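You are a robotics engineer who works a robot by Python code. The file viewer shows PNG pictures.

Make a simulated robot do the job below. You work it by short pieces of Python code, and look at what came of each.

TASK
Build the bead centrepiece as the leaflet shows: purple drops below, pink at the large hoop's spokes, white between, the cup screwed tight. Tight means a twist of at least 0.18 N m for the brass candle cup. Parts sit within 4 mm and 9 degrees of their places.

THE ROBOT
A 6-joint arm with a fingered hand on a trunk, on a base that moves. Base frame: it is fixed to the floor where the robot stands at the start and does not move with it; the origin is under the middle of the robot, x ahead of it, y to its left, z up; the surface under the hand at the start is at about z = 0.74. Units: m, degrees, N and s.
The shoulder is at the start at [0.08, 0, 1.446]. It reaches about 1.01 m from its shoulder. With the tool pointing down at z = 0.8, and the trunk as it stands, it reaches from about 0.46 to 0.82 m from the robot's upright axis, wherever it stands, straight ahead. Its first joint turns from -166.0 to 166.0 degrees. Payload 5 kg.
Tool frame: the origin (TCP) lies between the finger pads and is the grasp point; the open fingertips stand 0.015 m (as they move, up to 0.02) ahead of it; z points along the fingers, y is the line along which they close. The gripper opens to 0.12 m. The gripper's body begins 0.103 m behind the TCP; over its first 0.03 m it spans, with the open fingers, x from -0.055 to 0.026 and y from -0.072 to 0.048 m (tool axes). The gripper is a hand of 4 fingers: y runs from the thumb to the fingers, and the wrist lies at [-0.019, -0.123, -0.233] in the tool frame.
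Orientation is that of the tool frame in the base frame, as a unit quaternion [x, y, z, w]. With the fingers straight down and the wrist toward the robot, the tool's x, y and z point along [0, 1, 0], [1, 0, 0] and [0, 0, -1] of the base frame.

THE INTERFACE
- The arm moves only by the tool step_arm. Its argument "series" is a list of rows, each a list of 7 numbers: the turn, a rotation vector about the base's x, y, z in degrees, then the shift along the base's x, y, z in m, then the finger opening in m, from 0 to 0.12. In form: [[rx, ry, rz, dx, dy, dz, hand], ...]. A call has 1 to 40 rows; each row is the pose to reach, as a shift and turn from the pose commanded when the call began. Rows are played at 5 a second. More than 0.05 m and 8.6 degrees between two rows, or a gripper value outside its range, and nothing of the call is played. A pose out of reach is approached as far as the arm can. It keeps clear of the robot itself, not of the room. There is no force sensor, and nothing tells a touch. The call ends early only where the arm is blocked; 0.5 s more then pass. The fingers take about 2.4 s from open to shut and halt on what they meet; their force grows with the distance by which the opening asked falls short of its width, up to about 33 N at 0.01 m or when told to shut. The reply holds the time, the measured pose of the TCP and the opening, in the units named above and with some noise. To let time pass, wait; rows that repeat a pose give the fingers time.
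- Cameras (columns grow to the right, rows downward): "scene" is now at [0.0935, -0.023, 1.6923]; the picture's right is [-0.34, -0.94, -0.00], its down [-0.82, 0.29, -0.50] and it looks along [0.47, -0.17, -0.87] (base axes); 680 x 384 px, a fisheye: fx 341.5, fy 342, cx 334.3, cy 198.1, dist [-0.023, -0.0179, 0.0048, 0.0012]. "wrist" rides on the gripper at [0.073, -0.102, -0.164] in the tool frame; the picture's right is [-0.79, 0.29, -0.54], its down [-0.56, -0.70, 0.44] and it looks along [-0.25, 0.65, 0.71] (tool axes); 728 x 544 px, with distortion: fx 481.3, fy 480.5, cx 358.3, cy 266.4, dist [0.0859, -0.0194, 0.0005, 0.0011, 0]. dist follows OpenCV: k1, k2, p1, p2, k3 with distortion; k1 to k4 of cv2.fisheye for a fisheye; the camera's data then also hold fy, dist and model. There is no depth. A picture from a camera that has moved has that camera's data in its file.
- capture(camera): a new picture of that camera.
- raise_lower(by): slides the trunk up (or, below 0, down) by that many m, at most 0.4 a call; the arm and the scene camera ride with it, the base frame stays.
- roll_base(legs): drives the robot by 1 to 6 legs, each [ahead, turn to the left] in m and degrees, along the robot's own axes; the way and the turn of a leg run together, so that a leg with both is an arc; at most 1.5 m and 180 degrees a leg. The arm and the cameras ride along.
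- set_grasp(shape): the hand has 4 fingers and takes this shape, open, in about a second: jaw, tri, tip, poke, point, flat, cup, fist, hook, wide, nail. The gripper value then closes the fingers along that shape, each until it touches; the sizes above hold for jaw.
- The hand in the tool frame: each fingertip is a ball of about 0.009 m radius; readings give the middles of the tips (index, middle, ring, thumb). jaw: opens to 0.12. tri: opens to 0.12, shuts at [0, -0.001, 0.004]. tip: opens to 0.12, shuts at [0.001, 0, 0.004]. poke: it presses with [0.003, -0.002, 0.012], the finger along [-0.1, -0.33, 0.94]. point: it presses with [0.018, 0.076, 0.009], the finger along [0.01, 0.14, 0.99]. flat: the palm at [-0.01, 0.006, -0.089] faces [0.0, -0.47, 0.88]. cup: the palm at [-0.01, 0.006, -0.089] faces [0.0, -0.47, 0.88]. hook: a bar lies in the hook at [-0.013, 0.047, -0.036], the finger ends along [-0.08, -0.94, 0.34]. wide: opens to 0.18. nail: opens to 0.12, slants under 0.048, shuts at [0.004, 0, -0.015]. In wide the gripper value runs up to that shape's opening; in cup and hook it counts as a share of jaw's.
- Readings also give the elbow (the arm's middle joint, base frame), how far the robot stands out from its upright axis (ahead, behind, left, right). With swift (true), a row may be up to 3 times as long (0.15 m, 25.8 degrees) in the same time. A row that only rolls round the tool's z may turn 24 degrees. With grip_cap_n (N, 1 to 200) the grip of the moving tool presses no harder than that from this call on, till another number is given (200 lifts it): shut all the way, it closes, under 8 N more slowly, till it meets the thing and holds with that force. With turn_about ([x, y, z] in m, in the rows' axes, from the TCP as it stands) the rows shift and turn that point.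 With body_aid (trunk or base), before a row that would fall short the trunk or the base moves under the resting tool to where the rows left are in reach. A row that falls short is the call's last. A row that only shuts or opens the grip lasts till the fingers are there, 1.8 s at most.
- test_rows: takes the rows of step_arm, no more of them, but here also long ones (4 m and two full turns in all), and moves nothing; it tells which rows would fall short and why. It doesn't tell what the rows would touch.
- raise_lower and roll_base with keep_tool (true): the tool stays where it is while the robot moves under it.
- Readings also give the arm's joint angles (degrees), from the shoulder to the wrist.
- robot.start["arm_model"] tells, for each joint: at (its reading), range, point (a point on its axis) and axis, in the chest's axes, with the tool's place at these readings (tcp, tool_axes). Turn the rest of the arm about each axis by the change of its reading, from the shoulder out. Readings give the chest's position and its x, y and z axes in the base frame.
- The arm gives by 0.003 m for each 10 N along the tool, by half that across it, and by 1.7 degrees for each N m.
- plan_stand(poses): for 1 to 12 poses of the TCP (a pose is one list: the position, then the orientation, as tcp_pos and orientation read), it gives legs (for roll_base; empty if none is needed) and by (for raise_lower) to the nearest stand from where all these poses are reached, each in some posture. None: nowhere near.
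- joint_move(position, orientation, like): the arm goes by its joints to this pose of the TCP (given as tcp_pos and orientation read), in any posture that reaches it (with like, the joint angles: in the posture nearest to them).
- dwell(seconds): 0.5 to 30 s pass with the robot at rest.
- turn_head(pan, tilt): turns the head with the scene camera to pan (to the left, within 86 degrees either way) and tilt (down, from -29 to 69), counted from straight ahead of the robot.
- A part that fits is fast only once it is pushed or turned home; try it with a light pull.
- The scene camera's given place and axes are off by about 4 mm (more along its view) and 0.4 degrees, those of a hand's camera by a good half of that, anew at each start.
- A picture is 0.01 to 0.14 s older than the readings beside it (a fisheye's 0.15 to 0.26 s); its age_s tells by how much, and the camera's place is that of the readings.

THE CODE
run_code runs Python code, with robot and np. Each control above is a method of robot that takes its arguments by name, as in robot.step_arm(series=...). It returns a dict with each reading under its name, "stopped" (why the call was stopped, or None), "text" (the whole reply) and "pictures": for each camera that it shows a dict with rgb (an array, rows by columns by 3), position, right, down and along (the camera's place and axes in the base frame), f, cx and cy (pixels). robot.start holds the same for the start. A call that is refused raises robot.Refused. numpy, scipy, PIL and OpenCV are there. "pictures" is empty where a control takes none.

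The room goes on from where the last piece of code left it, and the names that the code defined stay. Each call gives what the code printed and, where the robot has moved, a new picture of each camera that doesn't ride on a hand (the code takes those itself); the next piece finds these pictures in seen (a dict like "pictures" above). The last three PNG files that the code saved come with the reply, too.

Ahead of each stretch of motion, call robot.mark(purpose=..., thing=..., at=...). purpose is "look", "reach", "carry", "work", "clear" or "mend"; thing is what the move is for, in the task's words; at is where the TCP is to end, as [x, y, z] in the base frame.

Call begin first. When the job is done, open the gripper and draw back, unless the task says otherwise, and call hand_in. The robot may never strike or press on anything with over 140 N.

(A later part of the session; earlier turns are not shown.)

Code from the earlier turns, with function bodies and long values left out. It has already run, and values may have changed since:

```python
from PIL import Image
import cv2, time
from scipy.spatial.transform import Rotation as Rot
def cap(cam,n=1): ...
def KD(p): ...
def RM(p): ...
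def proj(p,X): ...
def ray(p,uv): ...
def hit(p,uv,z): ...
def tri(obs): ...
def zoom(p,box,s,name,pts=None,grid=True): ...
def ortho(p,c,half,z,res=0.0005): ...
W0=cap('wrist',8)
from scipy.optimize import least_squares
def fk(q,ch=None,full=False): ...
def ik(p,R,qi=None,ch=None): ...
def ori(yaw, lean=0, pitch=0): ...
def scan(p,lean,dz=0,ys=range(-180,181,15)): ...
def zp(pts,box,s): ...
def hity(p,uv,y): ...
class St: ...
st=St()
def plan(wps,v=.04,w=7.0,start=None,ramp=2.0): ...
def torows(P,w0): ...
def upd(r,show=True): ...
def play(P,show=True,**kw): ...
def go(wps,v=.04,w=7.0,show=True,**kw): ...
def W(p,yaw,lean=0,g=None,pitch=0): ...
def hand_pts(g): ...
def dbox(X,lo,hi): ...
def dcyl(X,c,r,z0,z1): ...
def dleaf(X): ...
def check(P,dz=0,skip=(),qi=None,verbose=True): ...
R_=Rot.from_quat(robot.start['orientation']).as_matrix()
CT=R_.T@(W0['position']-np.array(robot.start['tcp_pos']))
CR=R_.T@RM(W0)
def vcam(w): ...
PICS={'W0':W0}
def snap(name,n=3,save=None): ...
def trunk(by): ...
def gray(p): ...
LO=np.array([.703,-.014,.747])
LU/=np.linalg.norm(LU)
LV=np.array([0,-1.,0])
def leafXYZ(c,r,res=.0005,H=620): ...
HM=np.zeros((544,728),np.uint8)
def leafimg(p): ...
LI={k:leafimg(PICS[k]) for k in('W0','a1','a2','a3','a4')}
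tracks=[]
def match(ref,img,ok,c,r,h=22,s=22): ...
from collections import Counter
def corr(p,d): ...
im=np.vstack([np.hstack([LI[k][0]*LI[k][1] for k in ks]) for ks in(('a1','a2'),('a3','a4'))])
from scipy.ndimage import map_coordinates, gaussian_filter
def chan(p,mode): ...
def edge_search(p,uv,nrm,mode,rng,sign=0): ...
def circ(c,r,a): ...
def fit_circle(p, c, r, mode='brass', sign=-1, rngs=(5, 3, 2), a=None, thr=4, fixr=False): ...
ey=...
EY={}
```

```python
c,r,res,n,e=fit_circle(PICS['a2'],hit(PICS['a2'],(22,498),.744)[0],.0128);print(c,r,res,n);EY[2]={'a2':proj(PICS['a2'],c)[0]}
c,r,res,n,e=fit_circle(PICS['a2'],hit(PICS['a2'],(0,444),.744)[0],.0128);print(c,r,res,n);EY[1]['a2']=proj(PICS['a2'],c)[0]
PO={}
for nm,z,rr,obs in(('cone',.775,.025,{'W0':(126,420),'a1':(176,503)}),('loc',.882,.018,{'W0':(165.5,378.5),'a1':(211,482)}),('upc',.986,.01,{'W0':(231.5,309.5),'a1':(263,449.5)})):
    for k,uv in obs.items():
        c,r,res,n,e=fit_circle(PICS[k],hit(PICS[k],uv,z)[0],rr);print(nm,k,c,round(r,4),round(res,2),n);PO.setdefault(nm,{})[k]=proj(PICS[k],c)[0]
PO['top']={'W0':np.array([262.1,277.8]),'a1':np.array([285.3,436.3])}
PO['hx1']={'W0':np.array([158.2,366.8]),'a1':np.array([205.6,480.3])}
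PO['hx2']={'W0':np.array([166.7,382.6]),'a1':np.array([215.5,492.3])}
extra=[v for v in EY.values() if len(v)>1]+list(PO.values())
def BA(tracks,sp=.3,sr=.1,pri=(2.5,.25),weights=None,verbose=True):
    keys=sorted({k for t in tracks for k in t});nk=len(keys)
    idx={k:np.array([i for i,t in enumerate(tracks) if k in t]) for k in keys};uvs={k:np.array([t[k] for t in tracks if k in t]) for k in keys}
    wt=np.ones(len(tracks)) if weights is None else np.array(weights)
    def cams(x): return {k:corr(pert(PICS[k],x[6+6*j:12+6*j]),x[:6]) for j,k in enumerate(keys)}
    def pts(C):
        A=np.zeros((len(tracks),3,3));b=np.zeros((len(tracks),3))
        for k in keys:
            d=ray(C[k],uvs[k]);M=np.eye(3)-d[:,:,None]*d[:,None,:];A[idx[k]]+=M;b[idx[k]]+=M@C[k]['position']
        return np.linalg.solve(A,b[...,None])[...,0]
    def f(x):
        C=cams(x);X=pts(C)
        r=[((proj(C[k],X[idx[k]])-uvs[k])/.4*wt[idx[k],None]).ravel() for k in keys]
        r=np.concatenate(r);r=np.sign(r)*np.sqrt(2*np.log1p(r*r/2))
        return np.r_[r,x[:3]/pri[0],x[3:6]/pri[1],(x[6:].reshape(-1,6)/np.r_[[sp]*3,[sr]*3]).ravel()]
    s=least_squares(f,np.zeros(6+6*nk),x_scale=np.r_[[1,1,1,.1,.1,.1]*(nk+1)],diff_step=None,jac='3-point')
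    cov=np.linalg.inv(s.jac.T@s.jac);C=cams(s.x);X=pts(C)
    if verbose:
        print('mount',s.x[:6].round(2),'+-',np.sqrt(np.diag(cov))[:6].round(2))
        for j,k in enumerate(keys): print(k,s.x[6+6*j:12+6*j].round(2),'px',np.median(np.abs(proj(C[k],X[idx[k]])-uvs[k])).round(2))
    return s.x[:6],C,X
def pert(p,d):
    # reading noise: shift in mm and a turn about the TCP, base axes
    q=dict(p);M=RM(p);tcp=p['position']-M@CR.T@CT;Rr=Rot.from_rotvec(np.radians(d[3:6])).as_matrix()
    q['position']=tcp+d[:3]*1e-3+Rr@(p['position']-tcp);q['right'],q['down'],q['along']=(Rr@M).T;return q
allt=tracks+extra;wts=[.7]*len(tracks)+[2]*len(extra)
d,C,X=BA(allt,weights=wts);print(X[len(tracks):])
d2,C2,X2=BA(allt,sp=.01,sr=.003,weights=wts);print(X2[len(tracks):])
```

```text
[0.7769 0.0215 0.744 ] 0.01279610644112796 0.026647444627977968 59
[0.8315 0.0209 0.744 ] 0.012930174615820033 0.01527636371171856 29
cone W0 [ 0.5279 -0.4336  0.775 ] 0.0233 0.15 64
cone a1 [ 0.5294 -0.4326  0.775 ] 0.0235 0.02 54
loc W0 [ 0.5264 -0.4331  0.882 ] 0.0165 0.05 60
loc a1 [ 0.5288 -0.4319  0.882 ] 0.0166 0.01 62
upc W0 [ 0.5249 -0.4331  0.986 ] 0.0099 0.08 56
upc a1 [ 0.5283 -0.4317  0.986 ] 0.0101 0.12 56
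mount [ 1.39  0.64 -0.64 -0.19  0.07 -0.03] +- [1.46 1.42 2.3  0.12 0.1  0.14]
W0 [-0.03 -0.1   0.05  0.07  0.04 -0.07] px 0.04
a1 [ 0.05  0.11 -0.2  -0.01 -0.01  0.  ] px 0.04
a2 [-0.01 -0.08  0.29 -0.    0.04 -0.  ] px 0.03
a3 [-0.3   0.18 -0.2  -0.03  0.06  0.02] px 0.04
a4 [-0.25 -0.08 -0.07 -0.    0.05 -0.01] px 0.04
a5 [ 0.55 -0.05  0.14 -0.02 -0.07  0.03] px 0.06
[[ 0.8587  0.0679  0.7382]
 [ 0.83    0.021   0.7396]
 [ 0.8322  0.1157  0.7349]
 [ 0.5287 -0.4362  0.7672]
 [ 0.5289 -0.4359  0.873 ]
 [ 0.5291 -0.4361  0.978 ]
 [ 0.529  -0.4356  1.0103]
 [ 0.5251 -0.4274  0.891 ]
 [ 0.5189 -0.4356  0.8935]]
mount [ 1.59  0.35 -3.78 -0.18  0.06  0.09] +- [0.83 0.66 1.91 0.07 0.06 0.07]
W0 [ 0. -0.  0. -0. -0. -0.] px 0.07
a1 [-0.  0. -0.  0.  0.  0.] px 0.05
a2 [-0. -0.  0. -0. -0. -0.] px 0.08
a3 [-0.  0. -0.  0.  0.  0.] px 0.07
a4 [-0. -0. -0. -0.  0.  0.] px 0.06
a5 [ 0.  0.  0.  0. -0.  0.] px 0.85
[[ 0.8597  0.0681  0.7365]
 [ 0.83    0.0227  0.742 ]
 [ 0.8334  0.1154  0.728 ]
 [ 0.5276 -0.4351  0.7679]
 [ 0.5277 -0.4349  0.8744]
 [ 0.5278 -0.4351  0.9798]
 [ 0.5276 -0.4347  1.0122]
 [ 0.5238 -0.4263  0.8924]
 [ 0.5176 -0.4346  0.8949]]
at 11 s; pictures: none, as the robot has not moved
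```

```python
def BA2(tracks,model,m0,sp=.3,sr=.05,pri=(2.,.22),extra=None,verbose=True):
    keys=sorted({k for t in tracks for k in t}|{o[0] for o in model(m0)});nk=len(keys);nm=len(m0)
    idx={k:np.array([i for i,t in enumerate(tracks) if k in t],int) for k in keys};uvs={k:np.array([t[k] for t in tracks if k in t]) for k in keys}
    def cams(x): return {k:corr(pert(PICS[k],x[6+6*j:12+6*j]),x[:6]) for j,k in enumerate(keys)}
    def f(x):
        C=cams(x);m=x[6+6*nk:]/1000+m0;r=[]
        if tracks:
            A=np.zeros((len(tracks),3,3));b=np.zeros((len(tracks),3))
            for k in keys:
                if len(idx[k]): d=ray(C[k],uvs[k]);M=np.eye(3)-d[:,:,None]*d[:,None,:];A[idx[k]]+=M;b[idx[k]]+=M@C[k]['position']
            X=np.linalg.solve(A,b[...,None])[...,0]
            r=[((proj(C[k],X[idx[k]])-uvs[k])/.3).ravel() for k in keys if len(idx[k])]
        r+=[(proj(C[k],X_)[0]-uv)/sg for k,X_,uv,sg in model(m)]
        r=np.concatenate(r);r=np.sign(r)*np.sqrt(4*np.log1p(r*r/4))
        return np.r_[r,x[:3]/pri[0],x[3:6]/pri[1],(x[6:6+6*nk].reshape(-1,6)/np.r_[[sp]*3,[sr]*3]).ravel(),[] if extra is None else extra(m)]
    s=least_squares(f,np.zeros(6+6*nk+nm),x_scale=np.r_[[1,1,1,.1,.1,.1]*(nk+1),[1]*nm],jac='3-point')
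    cov=np.linalg.pinv(s.jac.T@s.jac);sd=np.sqrt(np.diag(cov));C=cams(s.x);m=s.x[6+6*nk:]/1000+m0
    if verbose:
        print('mount',s.x[:6].round(2),'+-',sd[:6].round(2));print('model',m,'+-mm',sd[6+6*nk:].round(2))
        for j,k in enumerate(keys): print(k,s.x[6+6*j:12+6*j].round(2),[np.abs(proj(C[k],X_)[0]-uv).max().round(1).item() for kk,X_,uv,sg in model(m) if kk==k])
    return s.x[:6],C,m
def model1(m):
    o=[]
    for i,d in EY.items():
        a=m[3]-i*np.pi/3
        o+=[(k,np.array([m[0]+m[4]*np.cos(a),m[1]+m[4]*np.sin(a),m[2]]),uv,.15) for k,uv in d.items()]
    for j,nm in enumerate(('cone','loc','upc','top')):
        o+=[(k,np.array([m[5],m[6],m[7+j]]),uv,.5) for k,uv in PO[nm].items()]
    return o
m0=np.array([.804,.069,.743,0,.055,.528,-.435,.77,.875,.98,1.011])
MD,C,m=BA2(tracks,model1,m0,extra=lambda m:[(m[4]-.055)/.0003,(m[2]-.7435)/.002])
p=C['a5']
ft=np.array(st.rd['fingertips']);tp=PICS['a5']['position']-RM(PICS['a5'])@CR.T@CT;tR=RM(PICS['a5'])@CR.T
print(ft,proj(PICS['a5'],tp+ft[[0,3]]@tR.T),proj(corr(PICS['a5'],MD),tp+ft[[0,3]]@tR.T))
hx=zp([(530,507),(560,411),(665,394),(607,588)],(200,280),4)
for z in(.755,.757,.76): 
    H=hit(p,hx,z)[:,:2]-m[:2];print(z,np.linalg.norm(H,axis=1),np.degrees(np.arctan2(H[:,1],H[:,0])))
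    print(fit_circle(p,[m[0],m[1],z],.018,a=np.radians(np.linspace(-130,10,50)))[:4])
```

```text
mount [ 0.86 -0.08 -1.12 -0.18  0.09  0.06] +- [1.06 0.86 1.53 0.07 0.07 0.1 ]
model [ 0.804   0.0695  0.7414 -0.0169  0.0551  0.5296 -0.435   0.7668  0.8727  0.9783  1.0101] +-mm [1.01 0.89 1.33 2.16 0.13 0.91 0.94 2.35 1.91 1.66 1.6 ]
W0 [ 0.05 -0.13  0.05  0.06 -0.01 -0.05] [0.3, 0.1, 0.4, 0.4]
a1 [ 0.14  0.12 -0.31 -0.   -0.01 -0.01] [0.3, 0.0, 0.2, 0.3]
a2 [-0.32  0.08  0.35  0.02  0.04 -0.01] [0.1, 0.2]
a3 [-0.48  0.33 -0.17 -0.03  0.05  0.04] [0.2, 0.1]
a4 [-0.29 -0.06  0.01 -0.01  0.02  0.01] [0.0, 0.1, 0.0]
a5 [ 0.9  -0.34  0.12 -0.01 -0.03  0.  ] [0.1, 0.1, 0.1]
[[ 0.      0.0402  0.0048]
 [-0.0122 -0.0045 -0.0557]
 [-0.0324 -0.0081 -0.0651]
 [ 0.0003 -0.0414  0.0036]] [[373.3309 299.6218]
 [314.804  465.0712]] [[370.7729 298.0898]
 [312.2403 462.2723]]
0.755 [0.013  0.015  0.0151 0.0118] [ 22.3845 -34.6353 -89.6332  89.6408]
(array([0.8039, 0.0679, 0.755 ]), np.float64(0.01822520167964934), np.float64(0.10163535183566053), 49)
0.757 [0.0132 0.0143 0.014  0.0127] [ 26.4345 -31.7146 -90.0711  90.178 ]
(array([0.8038, 0.0689, 0.757 ]), np.float64(0.018094376878301895), np.float64(0.11269725944864847), 49)
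0.76 [0.0136 0.0132 0.0123 0.014 ] [ 32.2609 -26.7309 -90.8736  90.8603]
(array([0.8036, 0.0704, 0.76  ]), np.float64(0.0178456651767018), np.float64(0.11117442804467817), 49)
at 11 s; pictures: none, as the robot has not moved
```

```python
def campose(p): 
    R=RM(p)@CR.T;return p['position']-R@CT,R
for k,p in PICS.items():
    tp,R=campose(p)
    if 'w' in p: print(k,'cam-cmd',((tp-p['w'][:3])*1000).round(1),np.degrees(Rot.from_matrix(R@ori(*p['w'][3:6]).T).as_rotvec()).round(2),'read-cmd',((p['tp']-p['w'][:3])*1000).round(1),np.degrees(Rot.from_matrix(p['tR']@ori(*p['w'][3:6]).T).as_rotvec()).round(2))
for i in range(4):
    p=robot.capture(camera='wrist')['pictures']['wrist'];tp,R=campose(p);print(((tp-st.w[:3])*1000).round(2),np.degrees(Rot.from_matrix(R@ori(*st.w[3:6]).T).as_rotvec()).round(2),p['age_s']);time.sleep(.5)
r=robot.test_rows(series=[[0,0,0,0,0,0,.064]]);print(r)
```

```text
a1 cam-cmd [ 1.1 -1.3  1. ] [-0.09 -0.09 -0.03] read-cmd [ 0.8 -1.7  0.3] [-0.1  -0.06 -0.02]
a2 cam-cmd [ 1.9 -2.  -1. ] [-0.16  0.04 -0.23] read-cmd [ 0.3 -0.9 -1.1] [-0.22  0.09 -0.16]
a3 cam-cmd [0.5 0.7 2.3] [0.2  0.14 0.01] read-cmd [0.3 0.9 1.1] [0.13 0.2  0.08]
a4 cam-cmd [0.9 1.5 2.2] [0.24 0.18 0.11] read-cmd [0.9 2.3 1.2] [0.24 0.2  0.11]
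a5 cam-cmd [-0.1  2.   1.2] [0.21 0.12 0.06] read-cmd [1.  2.1 1. ] [0.13 0.2  0.08]
[-0.15  1.97  1.16] [0.21 0.12 0.06] 0.019
[-0.15  1.97  1.16] [0.21 0.12 0.06] 0.019
[-0.15  1.97  1.16] [0.21 0.12 0.06] 0.019
[-0.15  1.97  1.16] [0.21 0.12 0.06] 0.019
{'stopped': None, 'text': 'every row is in reach\nfingertips at the last pose, as now bent (base frame): [[0.81, 0.034, 0.796], [0.77, 0.08, 0.842], [0.747, 0.085, 0.841], [0.811, 0.117, 0.797]]', 'every row is in reach': '', 'fingertips at the last pose, as now bent (base frame)': [[0.81, 0.034, 0.796], [0.77, 0.08, 0.842], [0.747, 0.085, 0.841], [0.811, 0.117, 0.797]], 'pictures': {}}
at 11 s; pictures: scene
```

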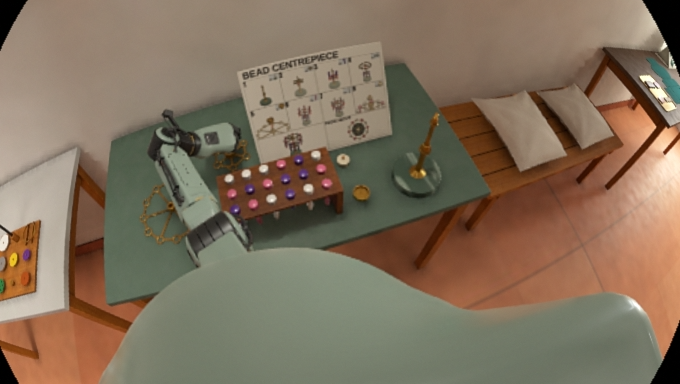

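```python
CTold=CT.copy();CT=np.mean([p['tR'].T@(p['position']-p['tp']) for p in PICS.values() if 'tR' in p]+[CTold],0)
W0['tp']=np.array(robot.start['tcp_pos']);W0['tR']=R_;W0['w']=np.array([.5232,-.4865,1.002,0,0,0,.12])
def fuse(p):
    if 'raw' in p: return p
    tp,R=campose(p);p['raw']=(tp,R)
    tp=(tp+p['tp'])/2;R=Rot.from_matrix(np.array([R,p['tR']])).mean([.65,.35]).as_matrix()
    p['ftp'],p['fR']=tp,R;p['position']=tp+R@CT;p['right'],p['down'],p['along']=(R@CR).T;return p
for p in PICS.values(): fuse(p)
MD,C,m=BA2(tracks,model1,m0,sp=.35,sr=.04,extra=lambda m:[(m[4]-.055)/.0003,(m[2]-.7435)/.002])
def snap(name,n=3,save=None):
    p=cap('wrist',n);p['w']=st.w.copy();p['tp']=st.p.copy();p['tR']=st.R.copy();p['ft']=np.array(st.rd['fingertips']);PICS[name]=fuse(p)
    if save: Image.fromarray(p['rgb']).save(save)
    return corr(p,MD)
def cam(name): return corr(PICS[name],MD)
tgt=np.array([m[0]-.002,m[1]-.0003,.756])-[.0006,.002,.0012];print(tgt)
robot.mark(purpose='reach',thing='small hoop',at=list(tgt))
go([W((tgt[0]+.001,tgt[1]+.001,.778),-91,-30,.058),W(tgt,-91,-30,.052)],v=.015)
p=snap('a6',save='a.png');zoom(p,(200,240,480,544),3.5,'b.png');print(st.rd['fingertips'])
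```

```text
mount [ 0.44  0.   -1.15 -0.11  0.11  0.12] +- [1.09 0.88 1.54 0.07 0.07 0.1 ]
model [ 0.8045  0.0694  0.7421 -0.0177  0.055   0.5299 -0.4346  0.7677  0.8731  0.9783  1.0101] +-mm [1.04 0.92 1.35 2.2  0.13 0.94 0.97 2.35 1.91 1.65 1.59]
W0 [ 0.02 -0.24 -0.02  0.02  0.   -0.03] [0.2, 0.1, 0.4, 0.3]
a1 [ 0.09  0.19 -0.24 -0.01  0.    0.01] [0.1, 0.1, 0.2, 0.2]
a2 [-0.06  0.03  0.11  0.02  0.01 -0.02] [0.1, 0.1]
a3 [-0.43  0.62 -0.01 -0.02  0.02  0.02] [0.2, 0.0]
a4 [-0.17 -0.28  0.17 -0.02  0.    0.01] [0.0, 0.1, 0.0]
a5 [ 0.56 -0.31  0.02 -0.   -0.01 -0.  ] [0.1, 0.1, 0.1]
[0.8019 0.0671 0.7548]
t 12.2 tcp [0.8013 0.0686 0.7555] err mm [-0.6  1.5  0.7] deg [0.13 0.2  0.08] grip 0.0522 chest 1.3264 stopped None
[[-0.0001, 0.0352, 0.0047], [-0.0116, -0.0038, -0.0562], [-0.0324, -0.0081, -0.0651], [0.0006, -0.0359, 0.003]]
at 12 s; pictures: scene, a.png, b.png
```

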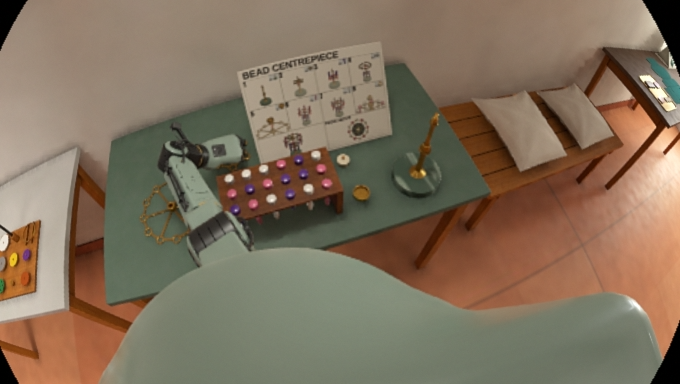

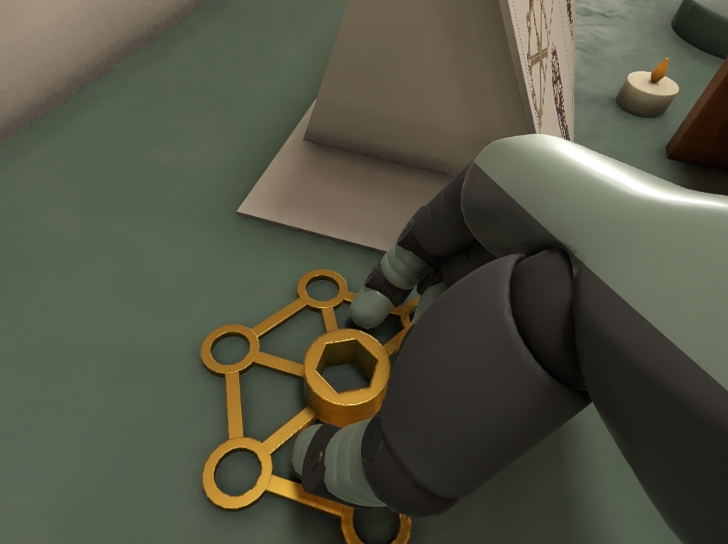

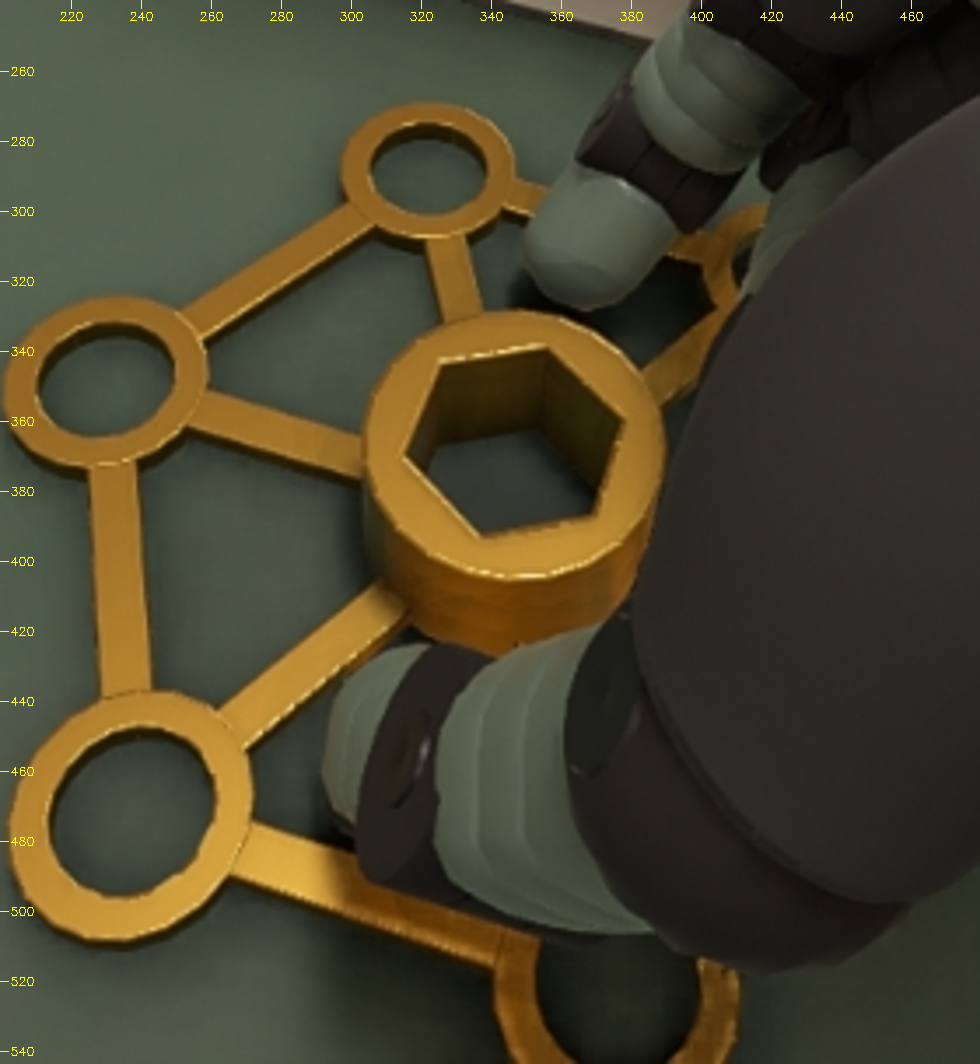

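```python
HM2=np.zeros((544,728),np.uint8);cv2.fillPoly(HM2,[np.array([(728,190),(640,165),(540,128),(475,140),(400,225),(348,290),(342,335),(385,335),(395,350),(382,405),(345,412),(295,410),(288,470),(330,510),(430,525),(480,500),(590,410),(640,544),(728,544)])],1)
def hoop_curves(n,Rr,hubr,hubh,ro=.0128):
    cs=[]
    a=np.linspace(0,2*np.pi,48,endpoint=False)
    for i in range(n):
        t=i*2*np.pi/n;cs.append((np.array([Rr*np.cos(t),Rr*np.sin(t),0]),ro,a))
    if hubr: cs.append((np.array([0,0,hubh]),hubr,a))
    return cs
def fit_rigid(p,cs,c,R,rngs=(6,4,2,2),mask=HM2,free=(1,1,1,1,1,1),thr=5,mode='brass'):
    c=np.array(c,float);fr=np.array(free,bool)
    for rng in rngs:
        Pl=[];E=[];N=[]
        for cc,r,a in cs:
            L=circ(cc,r,a);uv=proj(p,L@R.T+c);tg=proj(p,circ(cc,r,a+.01)@R.T+c)-uv;n=np.c_[tg[:,1],-tg[:,0]];n/=np.linalg.norm(n,axis=1,keepdims=True)
            n*=np.sign(((uv-proj(p,R@cc+c))*n).sum(1))[:,None]
            ins=(uv[:,0]>3)&(uv[:,0]<724)&(uv[:,1]>3)&(uv[:,1]<540)
            if not ins.any(): continue
            L,uv,n=L[ins],uv[ins],n[ins]
            e,g=edge_search(p,uv,n,mode,rng,-1);k=(g>thr)
            if mask is not None: k&=mask[uv[:,1].astype(int),uv[:,0].astype(int)]==0
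            Pl.append(L[k]);E.append(e[k]);N.append(n[k])
        Pl,E,N=map(np.concatenate,(Pl,E,N))
        def f(y):
            x=np.zeros(6);x[fr]=y
            return ((proj(p,Pl@(Rot.from_rotvec(np.radians(x[3:])).as_matrix()@R).T+c+x[:3]/1000)-E)*N).sum(1)
        s=least_squares(f,np.zeros(fr.sum()),loss='cauchy',f_scale=.3);x=np.zeros(6);x[fr]=s.x
        c=c+x[:3]/1000;R=Rot.from_rotvec(np.radians(x[3:])).as_matrix()@R
    return c,R,np.median(np.abs(s.fun)),len(E),E
def eul(R): return Rot.from_matrix(R).as_euler('xyz',degrees=True).round(2)
SM=hoop_curves(6,.055,None,0)
p=cam('a6')
c,R,res,n,E=fit_rigid(p,SM,m[:3],Rot.from_euler('z',m[3]).as_matrix());print(c,eul(R),res,n)
hx=zp([(403,457),(440,360),(546,344),(626,421),(595,517),(481,538)],(200,240),3.5)
for z in(.756,.757,.758,.759):
    H=hit(p,hx,z)[:,:2];print(z,(H.mean(0)-c[:2])*1000,np.linalg.norm(H-H.mean(0),axis=1),np.degrees(np.arctan2(*(H-H.mean(0)).T[::-1]))%60)
print('tips',p['ftp']+p['ft'][[0,3]]@p['fR'].T,proj(p,p['ftp']+p['ft'][[0,3]]@p['fR'].T))
print(fit_circle(p,c+[.055,0,0],.009,sign=1)[:4])
```

```text
[0.8038 0.069  0.7415] [-0.05 -0.17 -0.93] 0.2432938538599435 130
0.756 [ 0.1515 -1.0631] [0.0137 0.0141 0.0139 0.0138 0.0138 0.0137] [29.5591 28.5461 30.5484 27.6115 29.1022 30.0216]
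0.757 [ 0.0433 -0.4948] [0.0136 0.014  0.0138 0.0137 0.0138 0.0137] [29.5591 28.5461 30.5484 27.6115 29.1022 30.0216]
0.758 [-0.0648  0.0735] [0.0136 0.014  0.0137 0.0136 0.0137 0.0136] [29.5591 28.5461 30.5484 27.6115 29.1022 30.0216]
0.759 [-0.1729  0.6418] [0.0135 0.0139 0.0136 0.0136 0.0136 0.0135] [29.5591 28.5461 30.5484 27.6115 29.1022 30.0216]
tips [[0.8034 0.0331 0.7516]
 [0.8041 0.1042 0.7537]] [[368.2969 307.9682]
 [317.7953 449.7296]]
(array([0.8587, 0.068 , 0.7415]), np.float64(0.008648969805351356), np.float64(0.026552615450396375), 72)
at 12 s; pictures: none, as the robot has not moved
```

```python
def grip(g,n=1,**kw):
    w=st.w.copy();w[6]=g;return play([w]*n,**kw)
grip(.029,2);print(st.rd['fingertips'])
p=snap('a7',save='a.png')
c,R,res,n,E=fit_rigid(p,SM,c,R);print(c,eul(R),res,n)
```

```text
t 13.7 tcp [0.8013 0.0686 0.7555] err mm [-0.6  1.5  0.7] deg [0.1 0.2 0.2] grip 0.0331 chest 1.3264 stopped None
[[0.0008, 0.0253, 0.004], [-0.0107, -0.0044, -0.0668], [-0.0332, -0.0068, -0.0751], [-0.0007, -0.0255, 0.0028]]
[0.8017 0.067  0.7418] [-0.   -0.11 -6.16] 0.20639176016947014 123
at 14 s; pictures: scene, a.png
```

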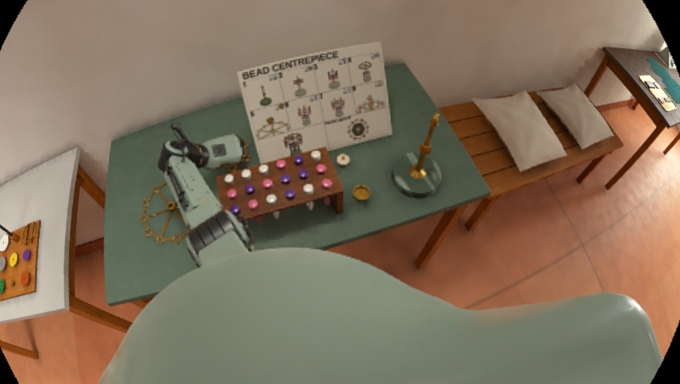

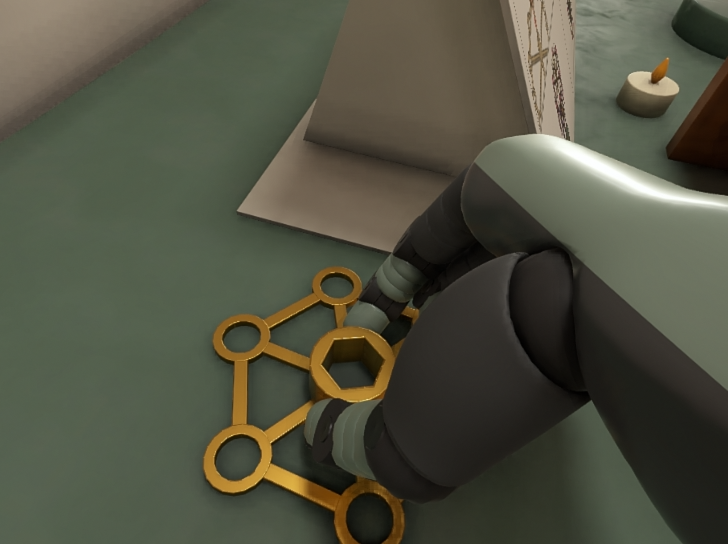

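```python
def inhand(p,c,R): return p['fR'].T@(c-p['ftp']),p['fR'].T@R
def fromhand(p,ch,Rh): return p['ftp']+p['fR']@ch,p['fR']@Rh
ch,Rh=inhand(p,c,R);print(ch)
robot.mark(purpose='carry',thing='small hoop',at=[.528,-.435,.89])
go([W((.802,.072,.79),-91,-30),W((.80,.085,.84),-91,-30)],v=.02)
p=snap('a8',save='a.png')
c,R,res,n,E=fit_rigid(p,SM,*fromhand(p,ch,Rh),rngs=(8,6,4,2,2));print(c,eul(R),res,n);ch,Rh=inhand(p,c,R);print(ch,st.rd['fingertips'])
```

```text
[-0.0069  0.0014  0.0122]
t 15.5 tcp [0.7988 0.0869 0.8426] err mm [-1.2  1.9  2.6] deg [0.13 0.34 0.09] grip 0.0274 chest 1.3264 stopped None
[0.7997 0.0957 0.8448] [ 16.38 -20.43  -7.63] 0.19530869422744868 15
[ 0.0011 -0.0086 -0.0024] [[0.0013, 0.0233, 0.0053], [-0.0107, -0.005, -0.0569], [-0.0333, -0.0087, -0.0661], [-0.0001, -0.0249, 0.004]]
at 16 s; pictures: scene, a.png
```

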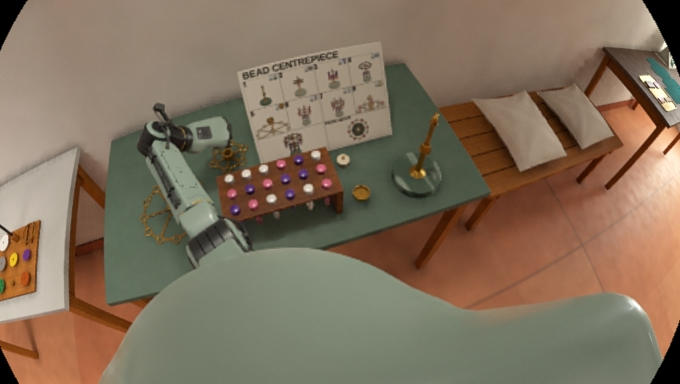

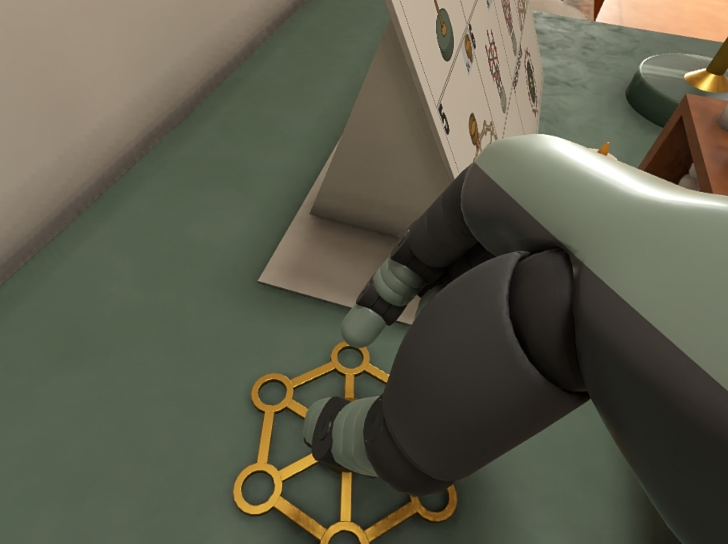

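```python
cs=[fit_circle(p,hit(p,uv,.7415)[0],.0128)[0] for uv in[(350,358),(272,392),(257,487)]];print(cs)
cs=np.array(cs);c=cs[0]+cs[2]-cs[1];a=np.arctan2(*(cs[1]-c)[1::-1])
c,R,res,n,E=fit_rigid(p,SM,c,Rot.from_euler('z',a).as_matrix());print(c,eul(R),res,n)
zoom(PICS['a6'],(280,260,440,480),5,'a.png');zoom(PICS['a7'],(280,260,440,480),5,'b.png')
S2=cap('scene',4);zoom(S2,(140,95,260,185),9,'c.png')
```

```text
[array([0.8126, 0.0231, 0.7415]), array([0.8516, 0.062 , 0.7415]), array([0.8374, 0.1153, 0.7415])]
[0.7983 0.0769 0.7427] [  0.17  -0.28 -15.03] 0.01951045250362288 123
at 16 s; pictures: a.png, b.png, c.png
```

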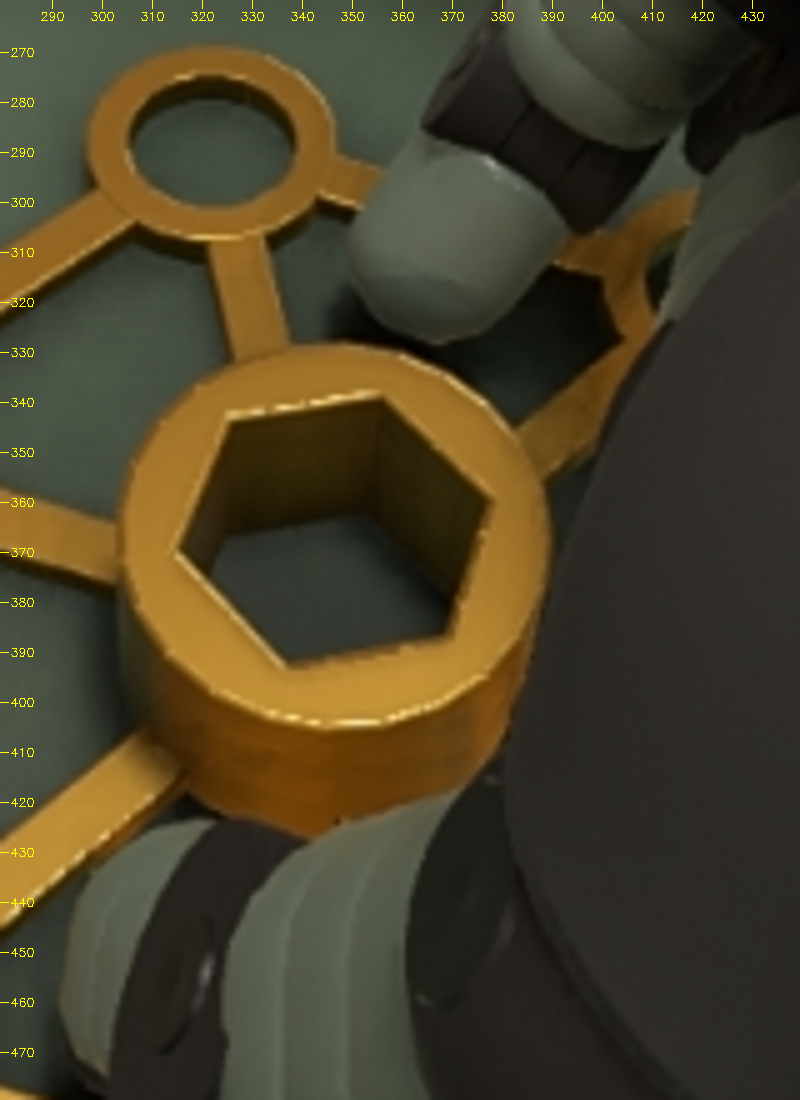

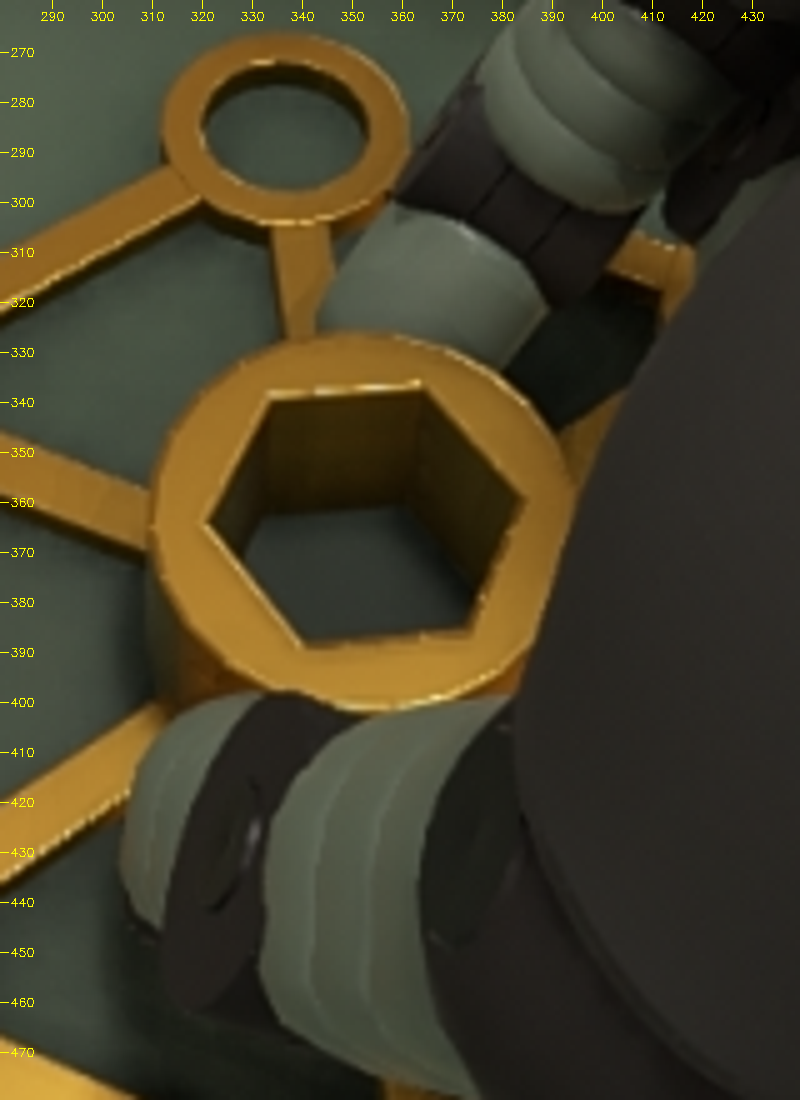

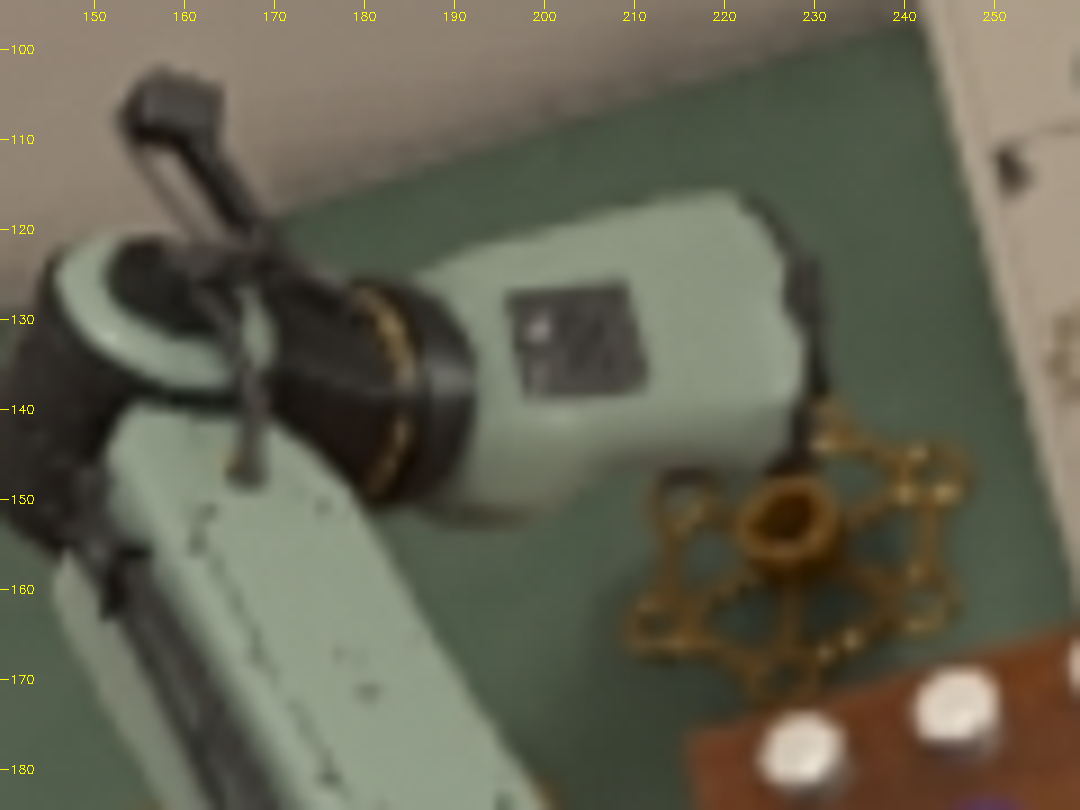

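```python
def axes(yaw): 
    a=np.radians(yaw);return np.array([-np.sin(a),np.cos(a),0]),np.array([np.cos(a),np.sin(a),0])   # level x', y'
def tcp_for(c,yaw,lean,off=(0.0003,0,.0036)):
    return np.array(c)-ori(yaw,lean)@np.array(off)
hub=np.array([c[0],c[1],.7503])
tg=tcp_for(hub,-104,-26);print(tg)
P=plan([W(tg+[0,0,.022],-104,-26,.052),W(tg,-104,-26,.05)],start=W((.80,.085,.80),-91,-30))
check(P,-.04)
robot.mark(purpose='mend',thing='small hoop',at=list(tg))
trunk(-.04)
go([W(tg+[.0005,-.0015,.022],-104,-26,.054)],v=.02)
p=snap('a9',save='a.png')
c,R,res,n,E=fit_rigid(p,SM,c,R);print(c,eul(R),res,n)
print('tips',p['ftp']+p['ft'][[0,3]]@p['fR'].T)
```

```text
[0.7965 0.0773 0.7534]
n 5 ik 0.0 {'table': (0.0012, 4, 0), 'rack': (0.0425, 0, 16), 'leaf': (0.0299, 2, 2), 'post': (0.4928, 0, 11)} qmin [-20.  39.   0.  24. -45. -90. 121.] qmax [-20.  52.   0.  57. -44. -83. 141.]
t 16.6 tcp [0.8003 0.087  0.8011] err mm [0.3 2.  1.1] deg [0.13 0.34 0.09] grip 0.0271 chest 1.2865 stopped None
t 18.0 tcp [0.7966 0.0773 0.7779] err mm [-0.4  1.5  2.5] deg [ 0.15 -0.1   0.01] grip 0.0511 chest 1.2865 stopped None
[0.7986 0.0757 0.7428] [ -0.12  -0.14 -15.02] 0.24271605166641683 130
tips [[0.7901 0.0431 0.7731]
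 [0.8075 0.1136 0.7758]]
at 18 s; pictures: scene, a.png
```

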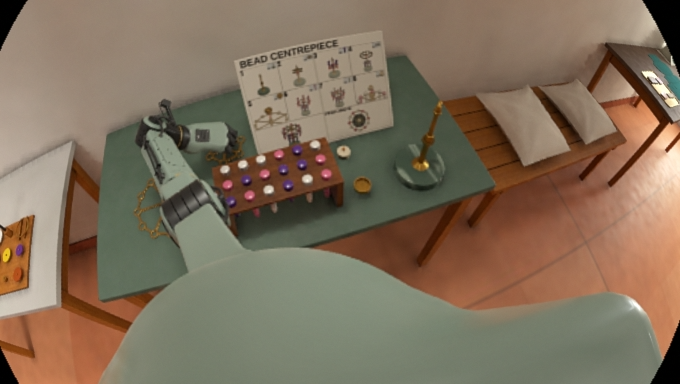

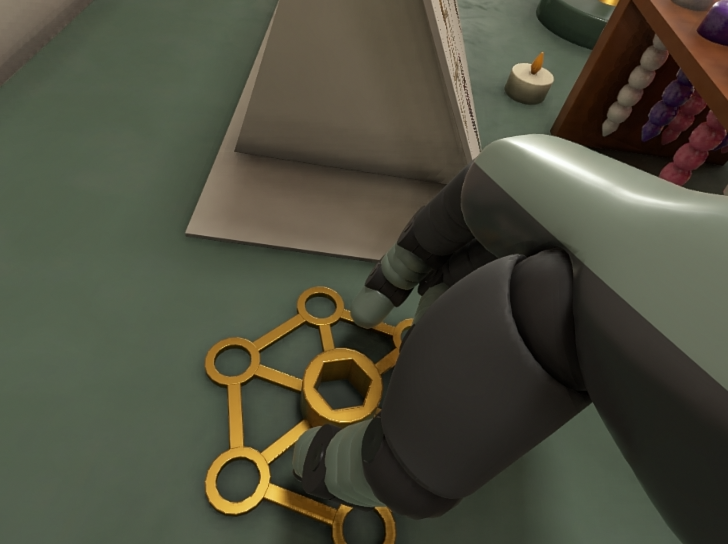

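```python
tg=st.w[:3]+[.0002,-.0012,-.0236]
go([W(tg,-104,-26,.046)],v=.012)
def hoop_in_hand(name,c,R,cs=SM,save=None):
    p=snap(name,save=save);c,R,res,n,E=fit_rigid(p,cs,c,R,rngs=(8,6,4,2,2))
    Y=Rot.from_euler('z',st.w[3],degrees=True).as_matrix();tips=p['ftp']+p['ft'][[0,3]]@p['fR'].T
    print(name,c,eul(R),round(res,2),n,'tips rel hoop (along, across, up) mm',((tips-c)@Y*1000).round(1).tolist())
    return p,c,R
p,c,R=hoop_in_hand('b1',c,R,save='a.png')
```

```text
t 19.2 tcp [0.7982 0.0769 0.7546] err mm [1.  2.3 2.8] deg [ 0.14 -0.21  0.01] grip 0.047 chest 1.2865 stopped None
b1 [0.7986 0.0757 0.7419] [ -0.09  -0.09 -15.06] 0.23 132 tips rel hoop (along, across, up) mm [[28.5, 1.5, 9.5], [-31.8, 1.9, 11.1]]
at 19 s; pictures: scene, a.png
```

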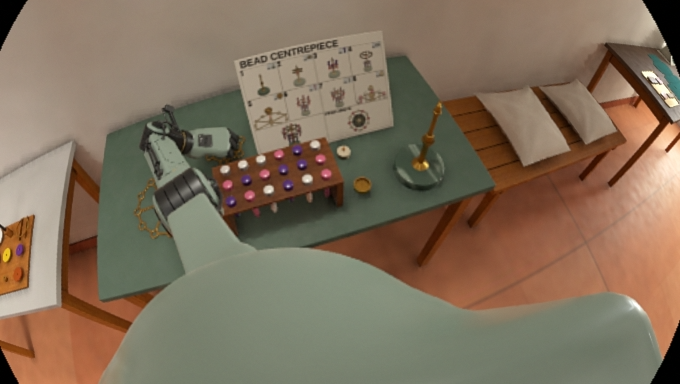

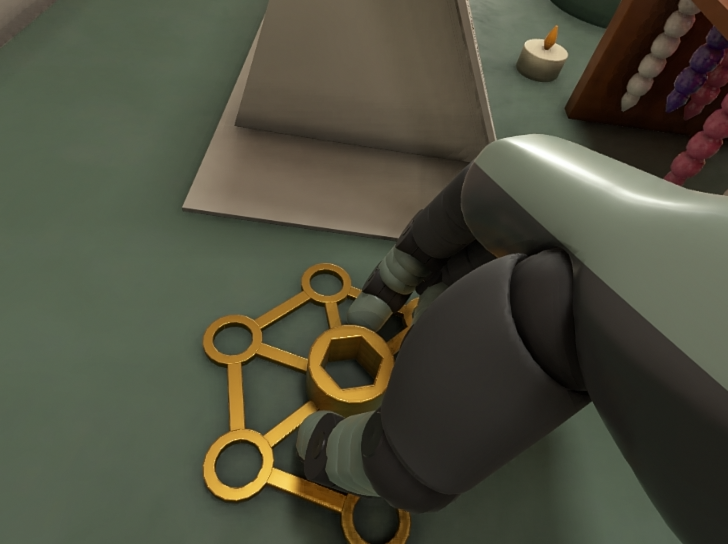

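```python
xa,ya=axes(-104)
go([W(st.w[:3]-xa*.0023-[0,0,.0013],-104,-26,.042)],v=.01)
p,c,R=hoop_in_hand('b2',c,R)
grip(.024,1,grip_cap_n=8);print(st.rd['fingertips'])
p,c,R=hoop_in_hand('b3',c,R,save='a.png')
```

```text
t 20.1 tcp [0.7979 0.076  0.7553] err mm [3.  0.8 4.8] deg [ 0.11 -0.46  0.  ] grip 0.0401 chest 1.2861 stopped None
b2 [0.7984 0.0762 0.7417] [ -0.1   -0.13 -15.49] 0.24 131 tips rel hoop (along, across, up) mm [[26.6, 2.0, 10.0], [-27.9, 1.8, 11.2]]
t 21.0 tcp [0.7975 0.0762 0.7553] err mm [2.6 1.  4.8] deg [ 0.11 -0.46  0.  ] grip 0.0369 chest 1.2861 stopped None
[[0.0014, 0.0257, 0.0039], [-0.0112, -0.0036, -0.0651], [-0.0331, -0.0062, -0.075], [0.0022, -0.0255, 0.0025]]
b3 [0.7977 0.0761 0.7417] [ -0.09  -0.12 -15.83] 0.23 129 tips rel hoop (along, across, up) mm [[24.7, 1.9, 10.0], [-26.5, 2.1, 11.9]]
at 21 s; pictures: scene, a.png
```

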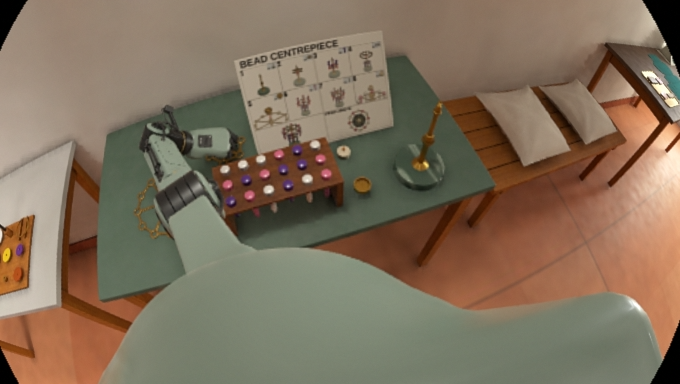

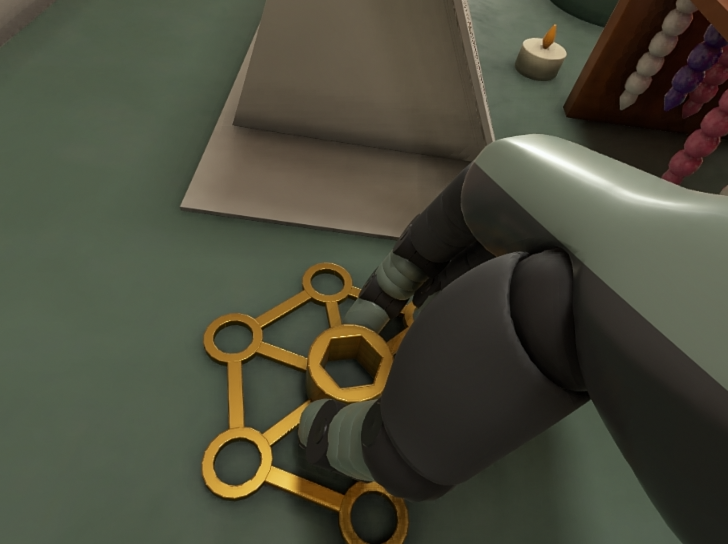

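```python
robot.mark(purpose='carry',thing='small hoop',at=[.528,-.435,.89])
ch,Rh=inhand(p,c,R);print(ch)
go([W(st.w[:3]+[.001,0,.013],-104,-26)],v=.008)
tp=st.p;p,c,R=hoop_in_hand('b4',tp+st.R@ch,st.R@Rh,save='a.png');print(inhand(p,c,R)[0],st.rd['fingertips'])
```

```text
[-0.0049  0.0011  0.0121]
t 22.3 tcp [0.7954 0.0768 0.7659] err mm [-0.5  1.6  2.4] deg [ 0.15 -0.1   0.01] grip 0.031 chest 1.2858 stopped None
b4 [0.7894 0.0763 0.7422] [ -0.17  -0.24 -21.66] 0.24 112 tips rel hoop (along, across, up) mm [[20.9, 8.8, 21.9], [-25.3, 8.8, 22.0]]
[-0.0162  0.002   0.0189] [[0.0014, 0.0228, 0.0031], [-0.0112, -0.0034, -0.0661], [-0.0331, -0.0062, -0.075], [0.0014, -0.0234, 0.0031]]
at 22 s; pictures: scene, a.png
```

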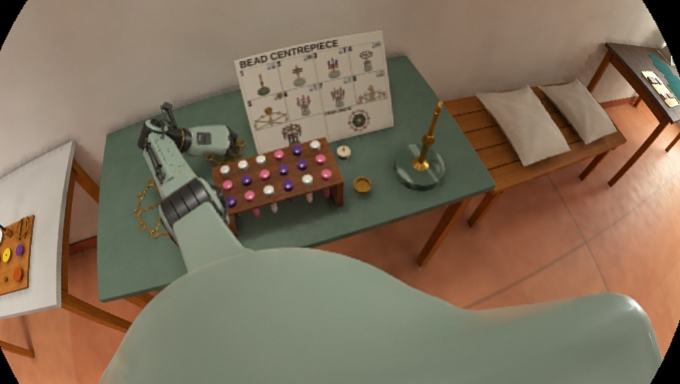

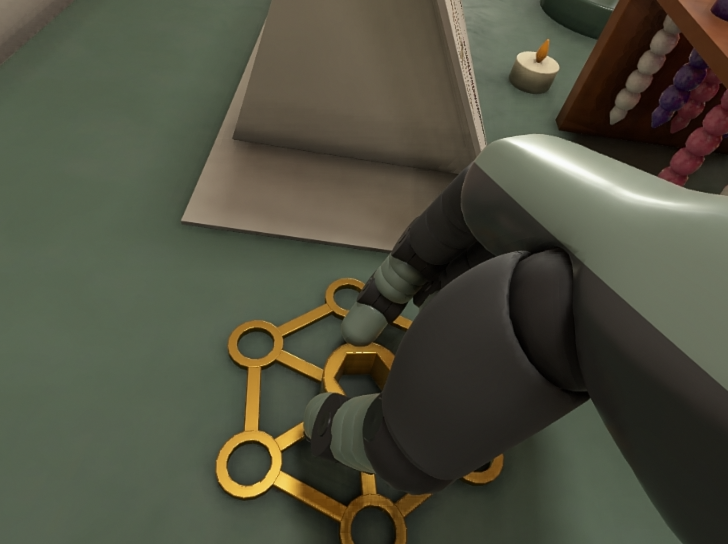

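```python
def toolproj(p,X): return proj(p,p['ftp']+np.atleast_2d(X)@p['fR'].T)
ims=[]
for k in('b1','b3','b4'):
    q=cam(k);ims.append(zoom(q,(290,250,420,480),3.6,None,pts=toolproj(q,q['ft'][[0,3]])));print(k,q['ft'][[0,3]].tolist())
Image.fromarray(np.hstack(ims)).save('a.png')
S3=cap('scene',6);zoom(S3,(170,110,260,180),12,'b.png')
q=cam('b4')
def backx(q,uv,x):
    o=q['fR'].T@(q['position']-q['ftp']);d=ray(q,uv)@q['fR'];return o+d*((x-o[0])/d[:,0])[:,None]
print(backx(q,[(361,326),(379,299),(410,262)],.002),backx(q,[(379,299),(410,262)],.005))
print(st.rd)
```

```text
b1 [[0.0005, 0.0294, 0.0042], [0.0014, -0.0309, 0.0032]]
b3 [[0.0014, 0.0257, 0.0039], [0.0022, -0.0255, 0.0025]]
b4 [[0.0014, 0.0228, 0.0031], [0.0014, -0.0234, 0.0031]]
[[ 0.002   0.021   0.0007]
 [ 0.002   0.0325 -0.0082]
 [ 0.002   0.0448 -0.0266]] [[ 0.005   0.0269 -0.0149]
 [ 0.005   0.0386 -0.0325]]
{'stopped': None, 'time_s': 22.3, 'tcp_pos': [0.7954, 0.0768, 0.7659], 'orientation': [0.967, -0.119, 0.224, 0.026], 'grip_width': 0.031, 'shape': 'tip', 'fingertips': [[0.0014, 0.0228, 0.0031], [-0.0112, -0.0034, -0.0661], [-0.0331, -0.0062, -0.075], [0.0014, -0.0234, 0.0031]], 'joint angles': [-19.7, 50.1, 0.0, 31.5, -44.1, -86.2, 137.4], 'elbow': [0.3962, 0.1147, 1.0541], "joints allow a turn about the tool's z of": [0.0, -230.0], 'trunk travel left (down, up)': [-0.565, 0.275], 'robot x, y, heading': [-0.0007, 0.0015, -0.2], 'stands out': [0.83, 0.296, 0.338, 0.338], 'chest position': [0.0013, -0.0004, 1.2858], 'chest axes': [[1.0, 0.0, -0.0001], [0.0, 1.0, -0.0001], [0.0001, 0.0001, 1.0]], 'head pan, tilt': [-19.7, 60.0]}
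at 22 s; pictures: a.png, b.png
```

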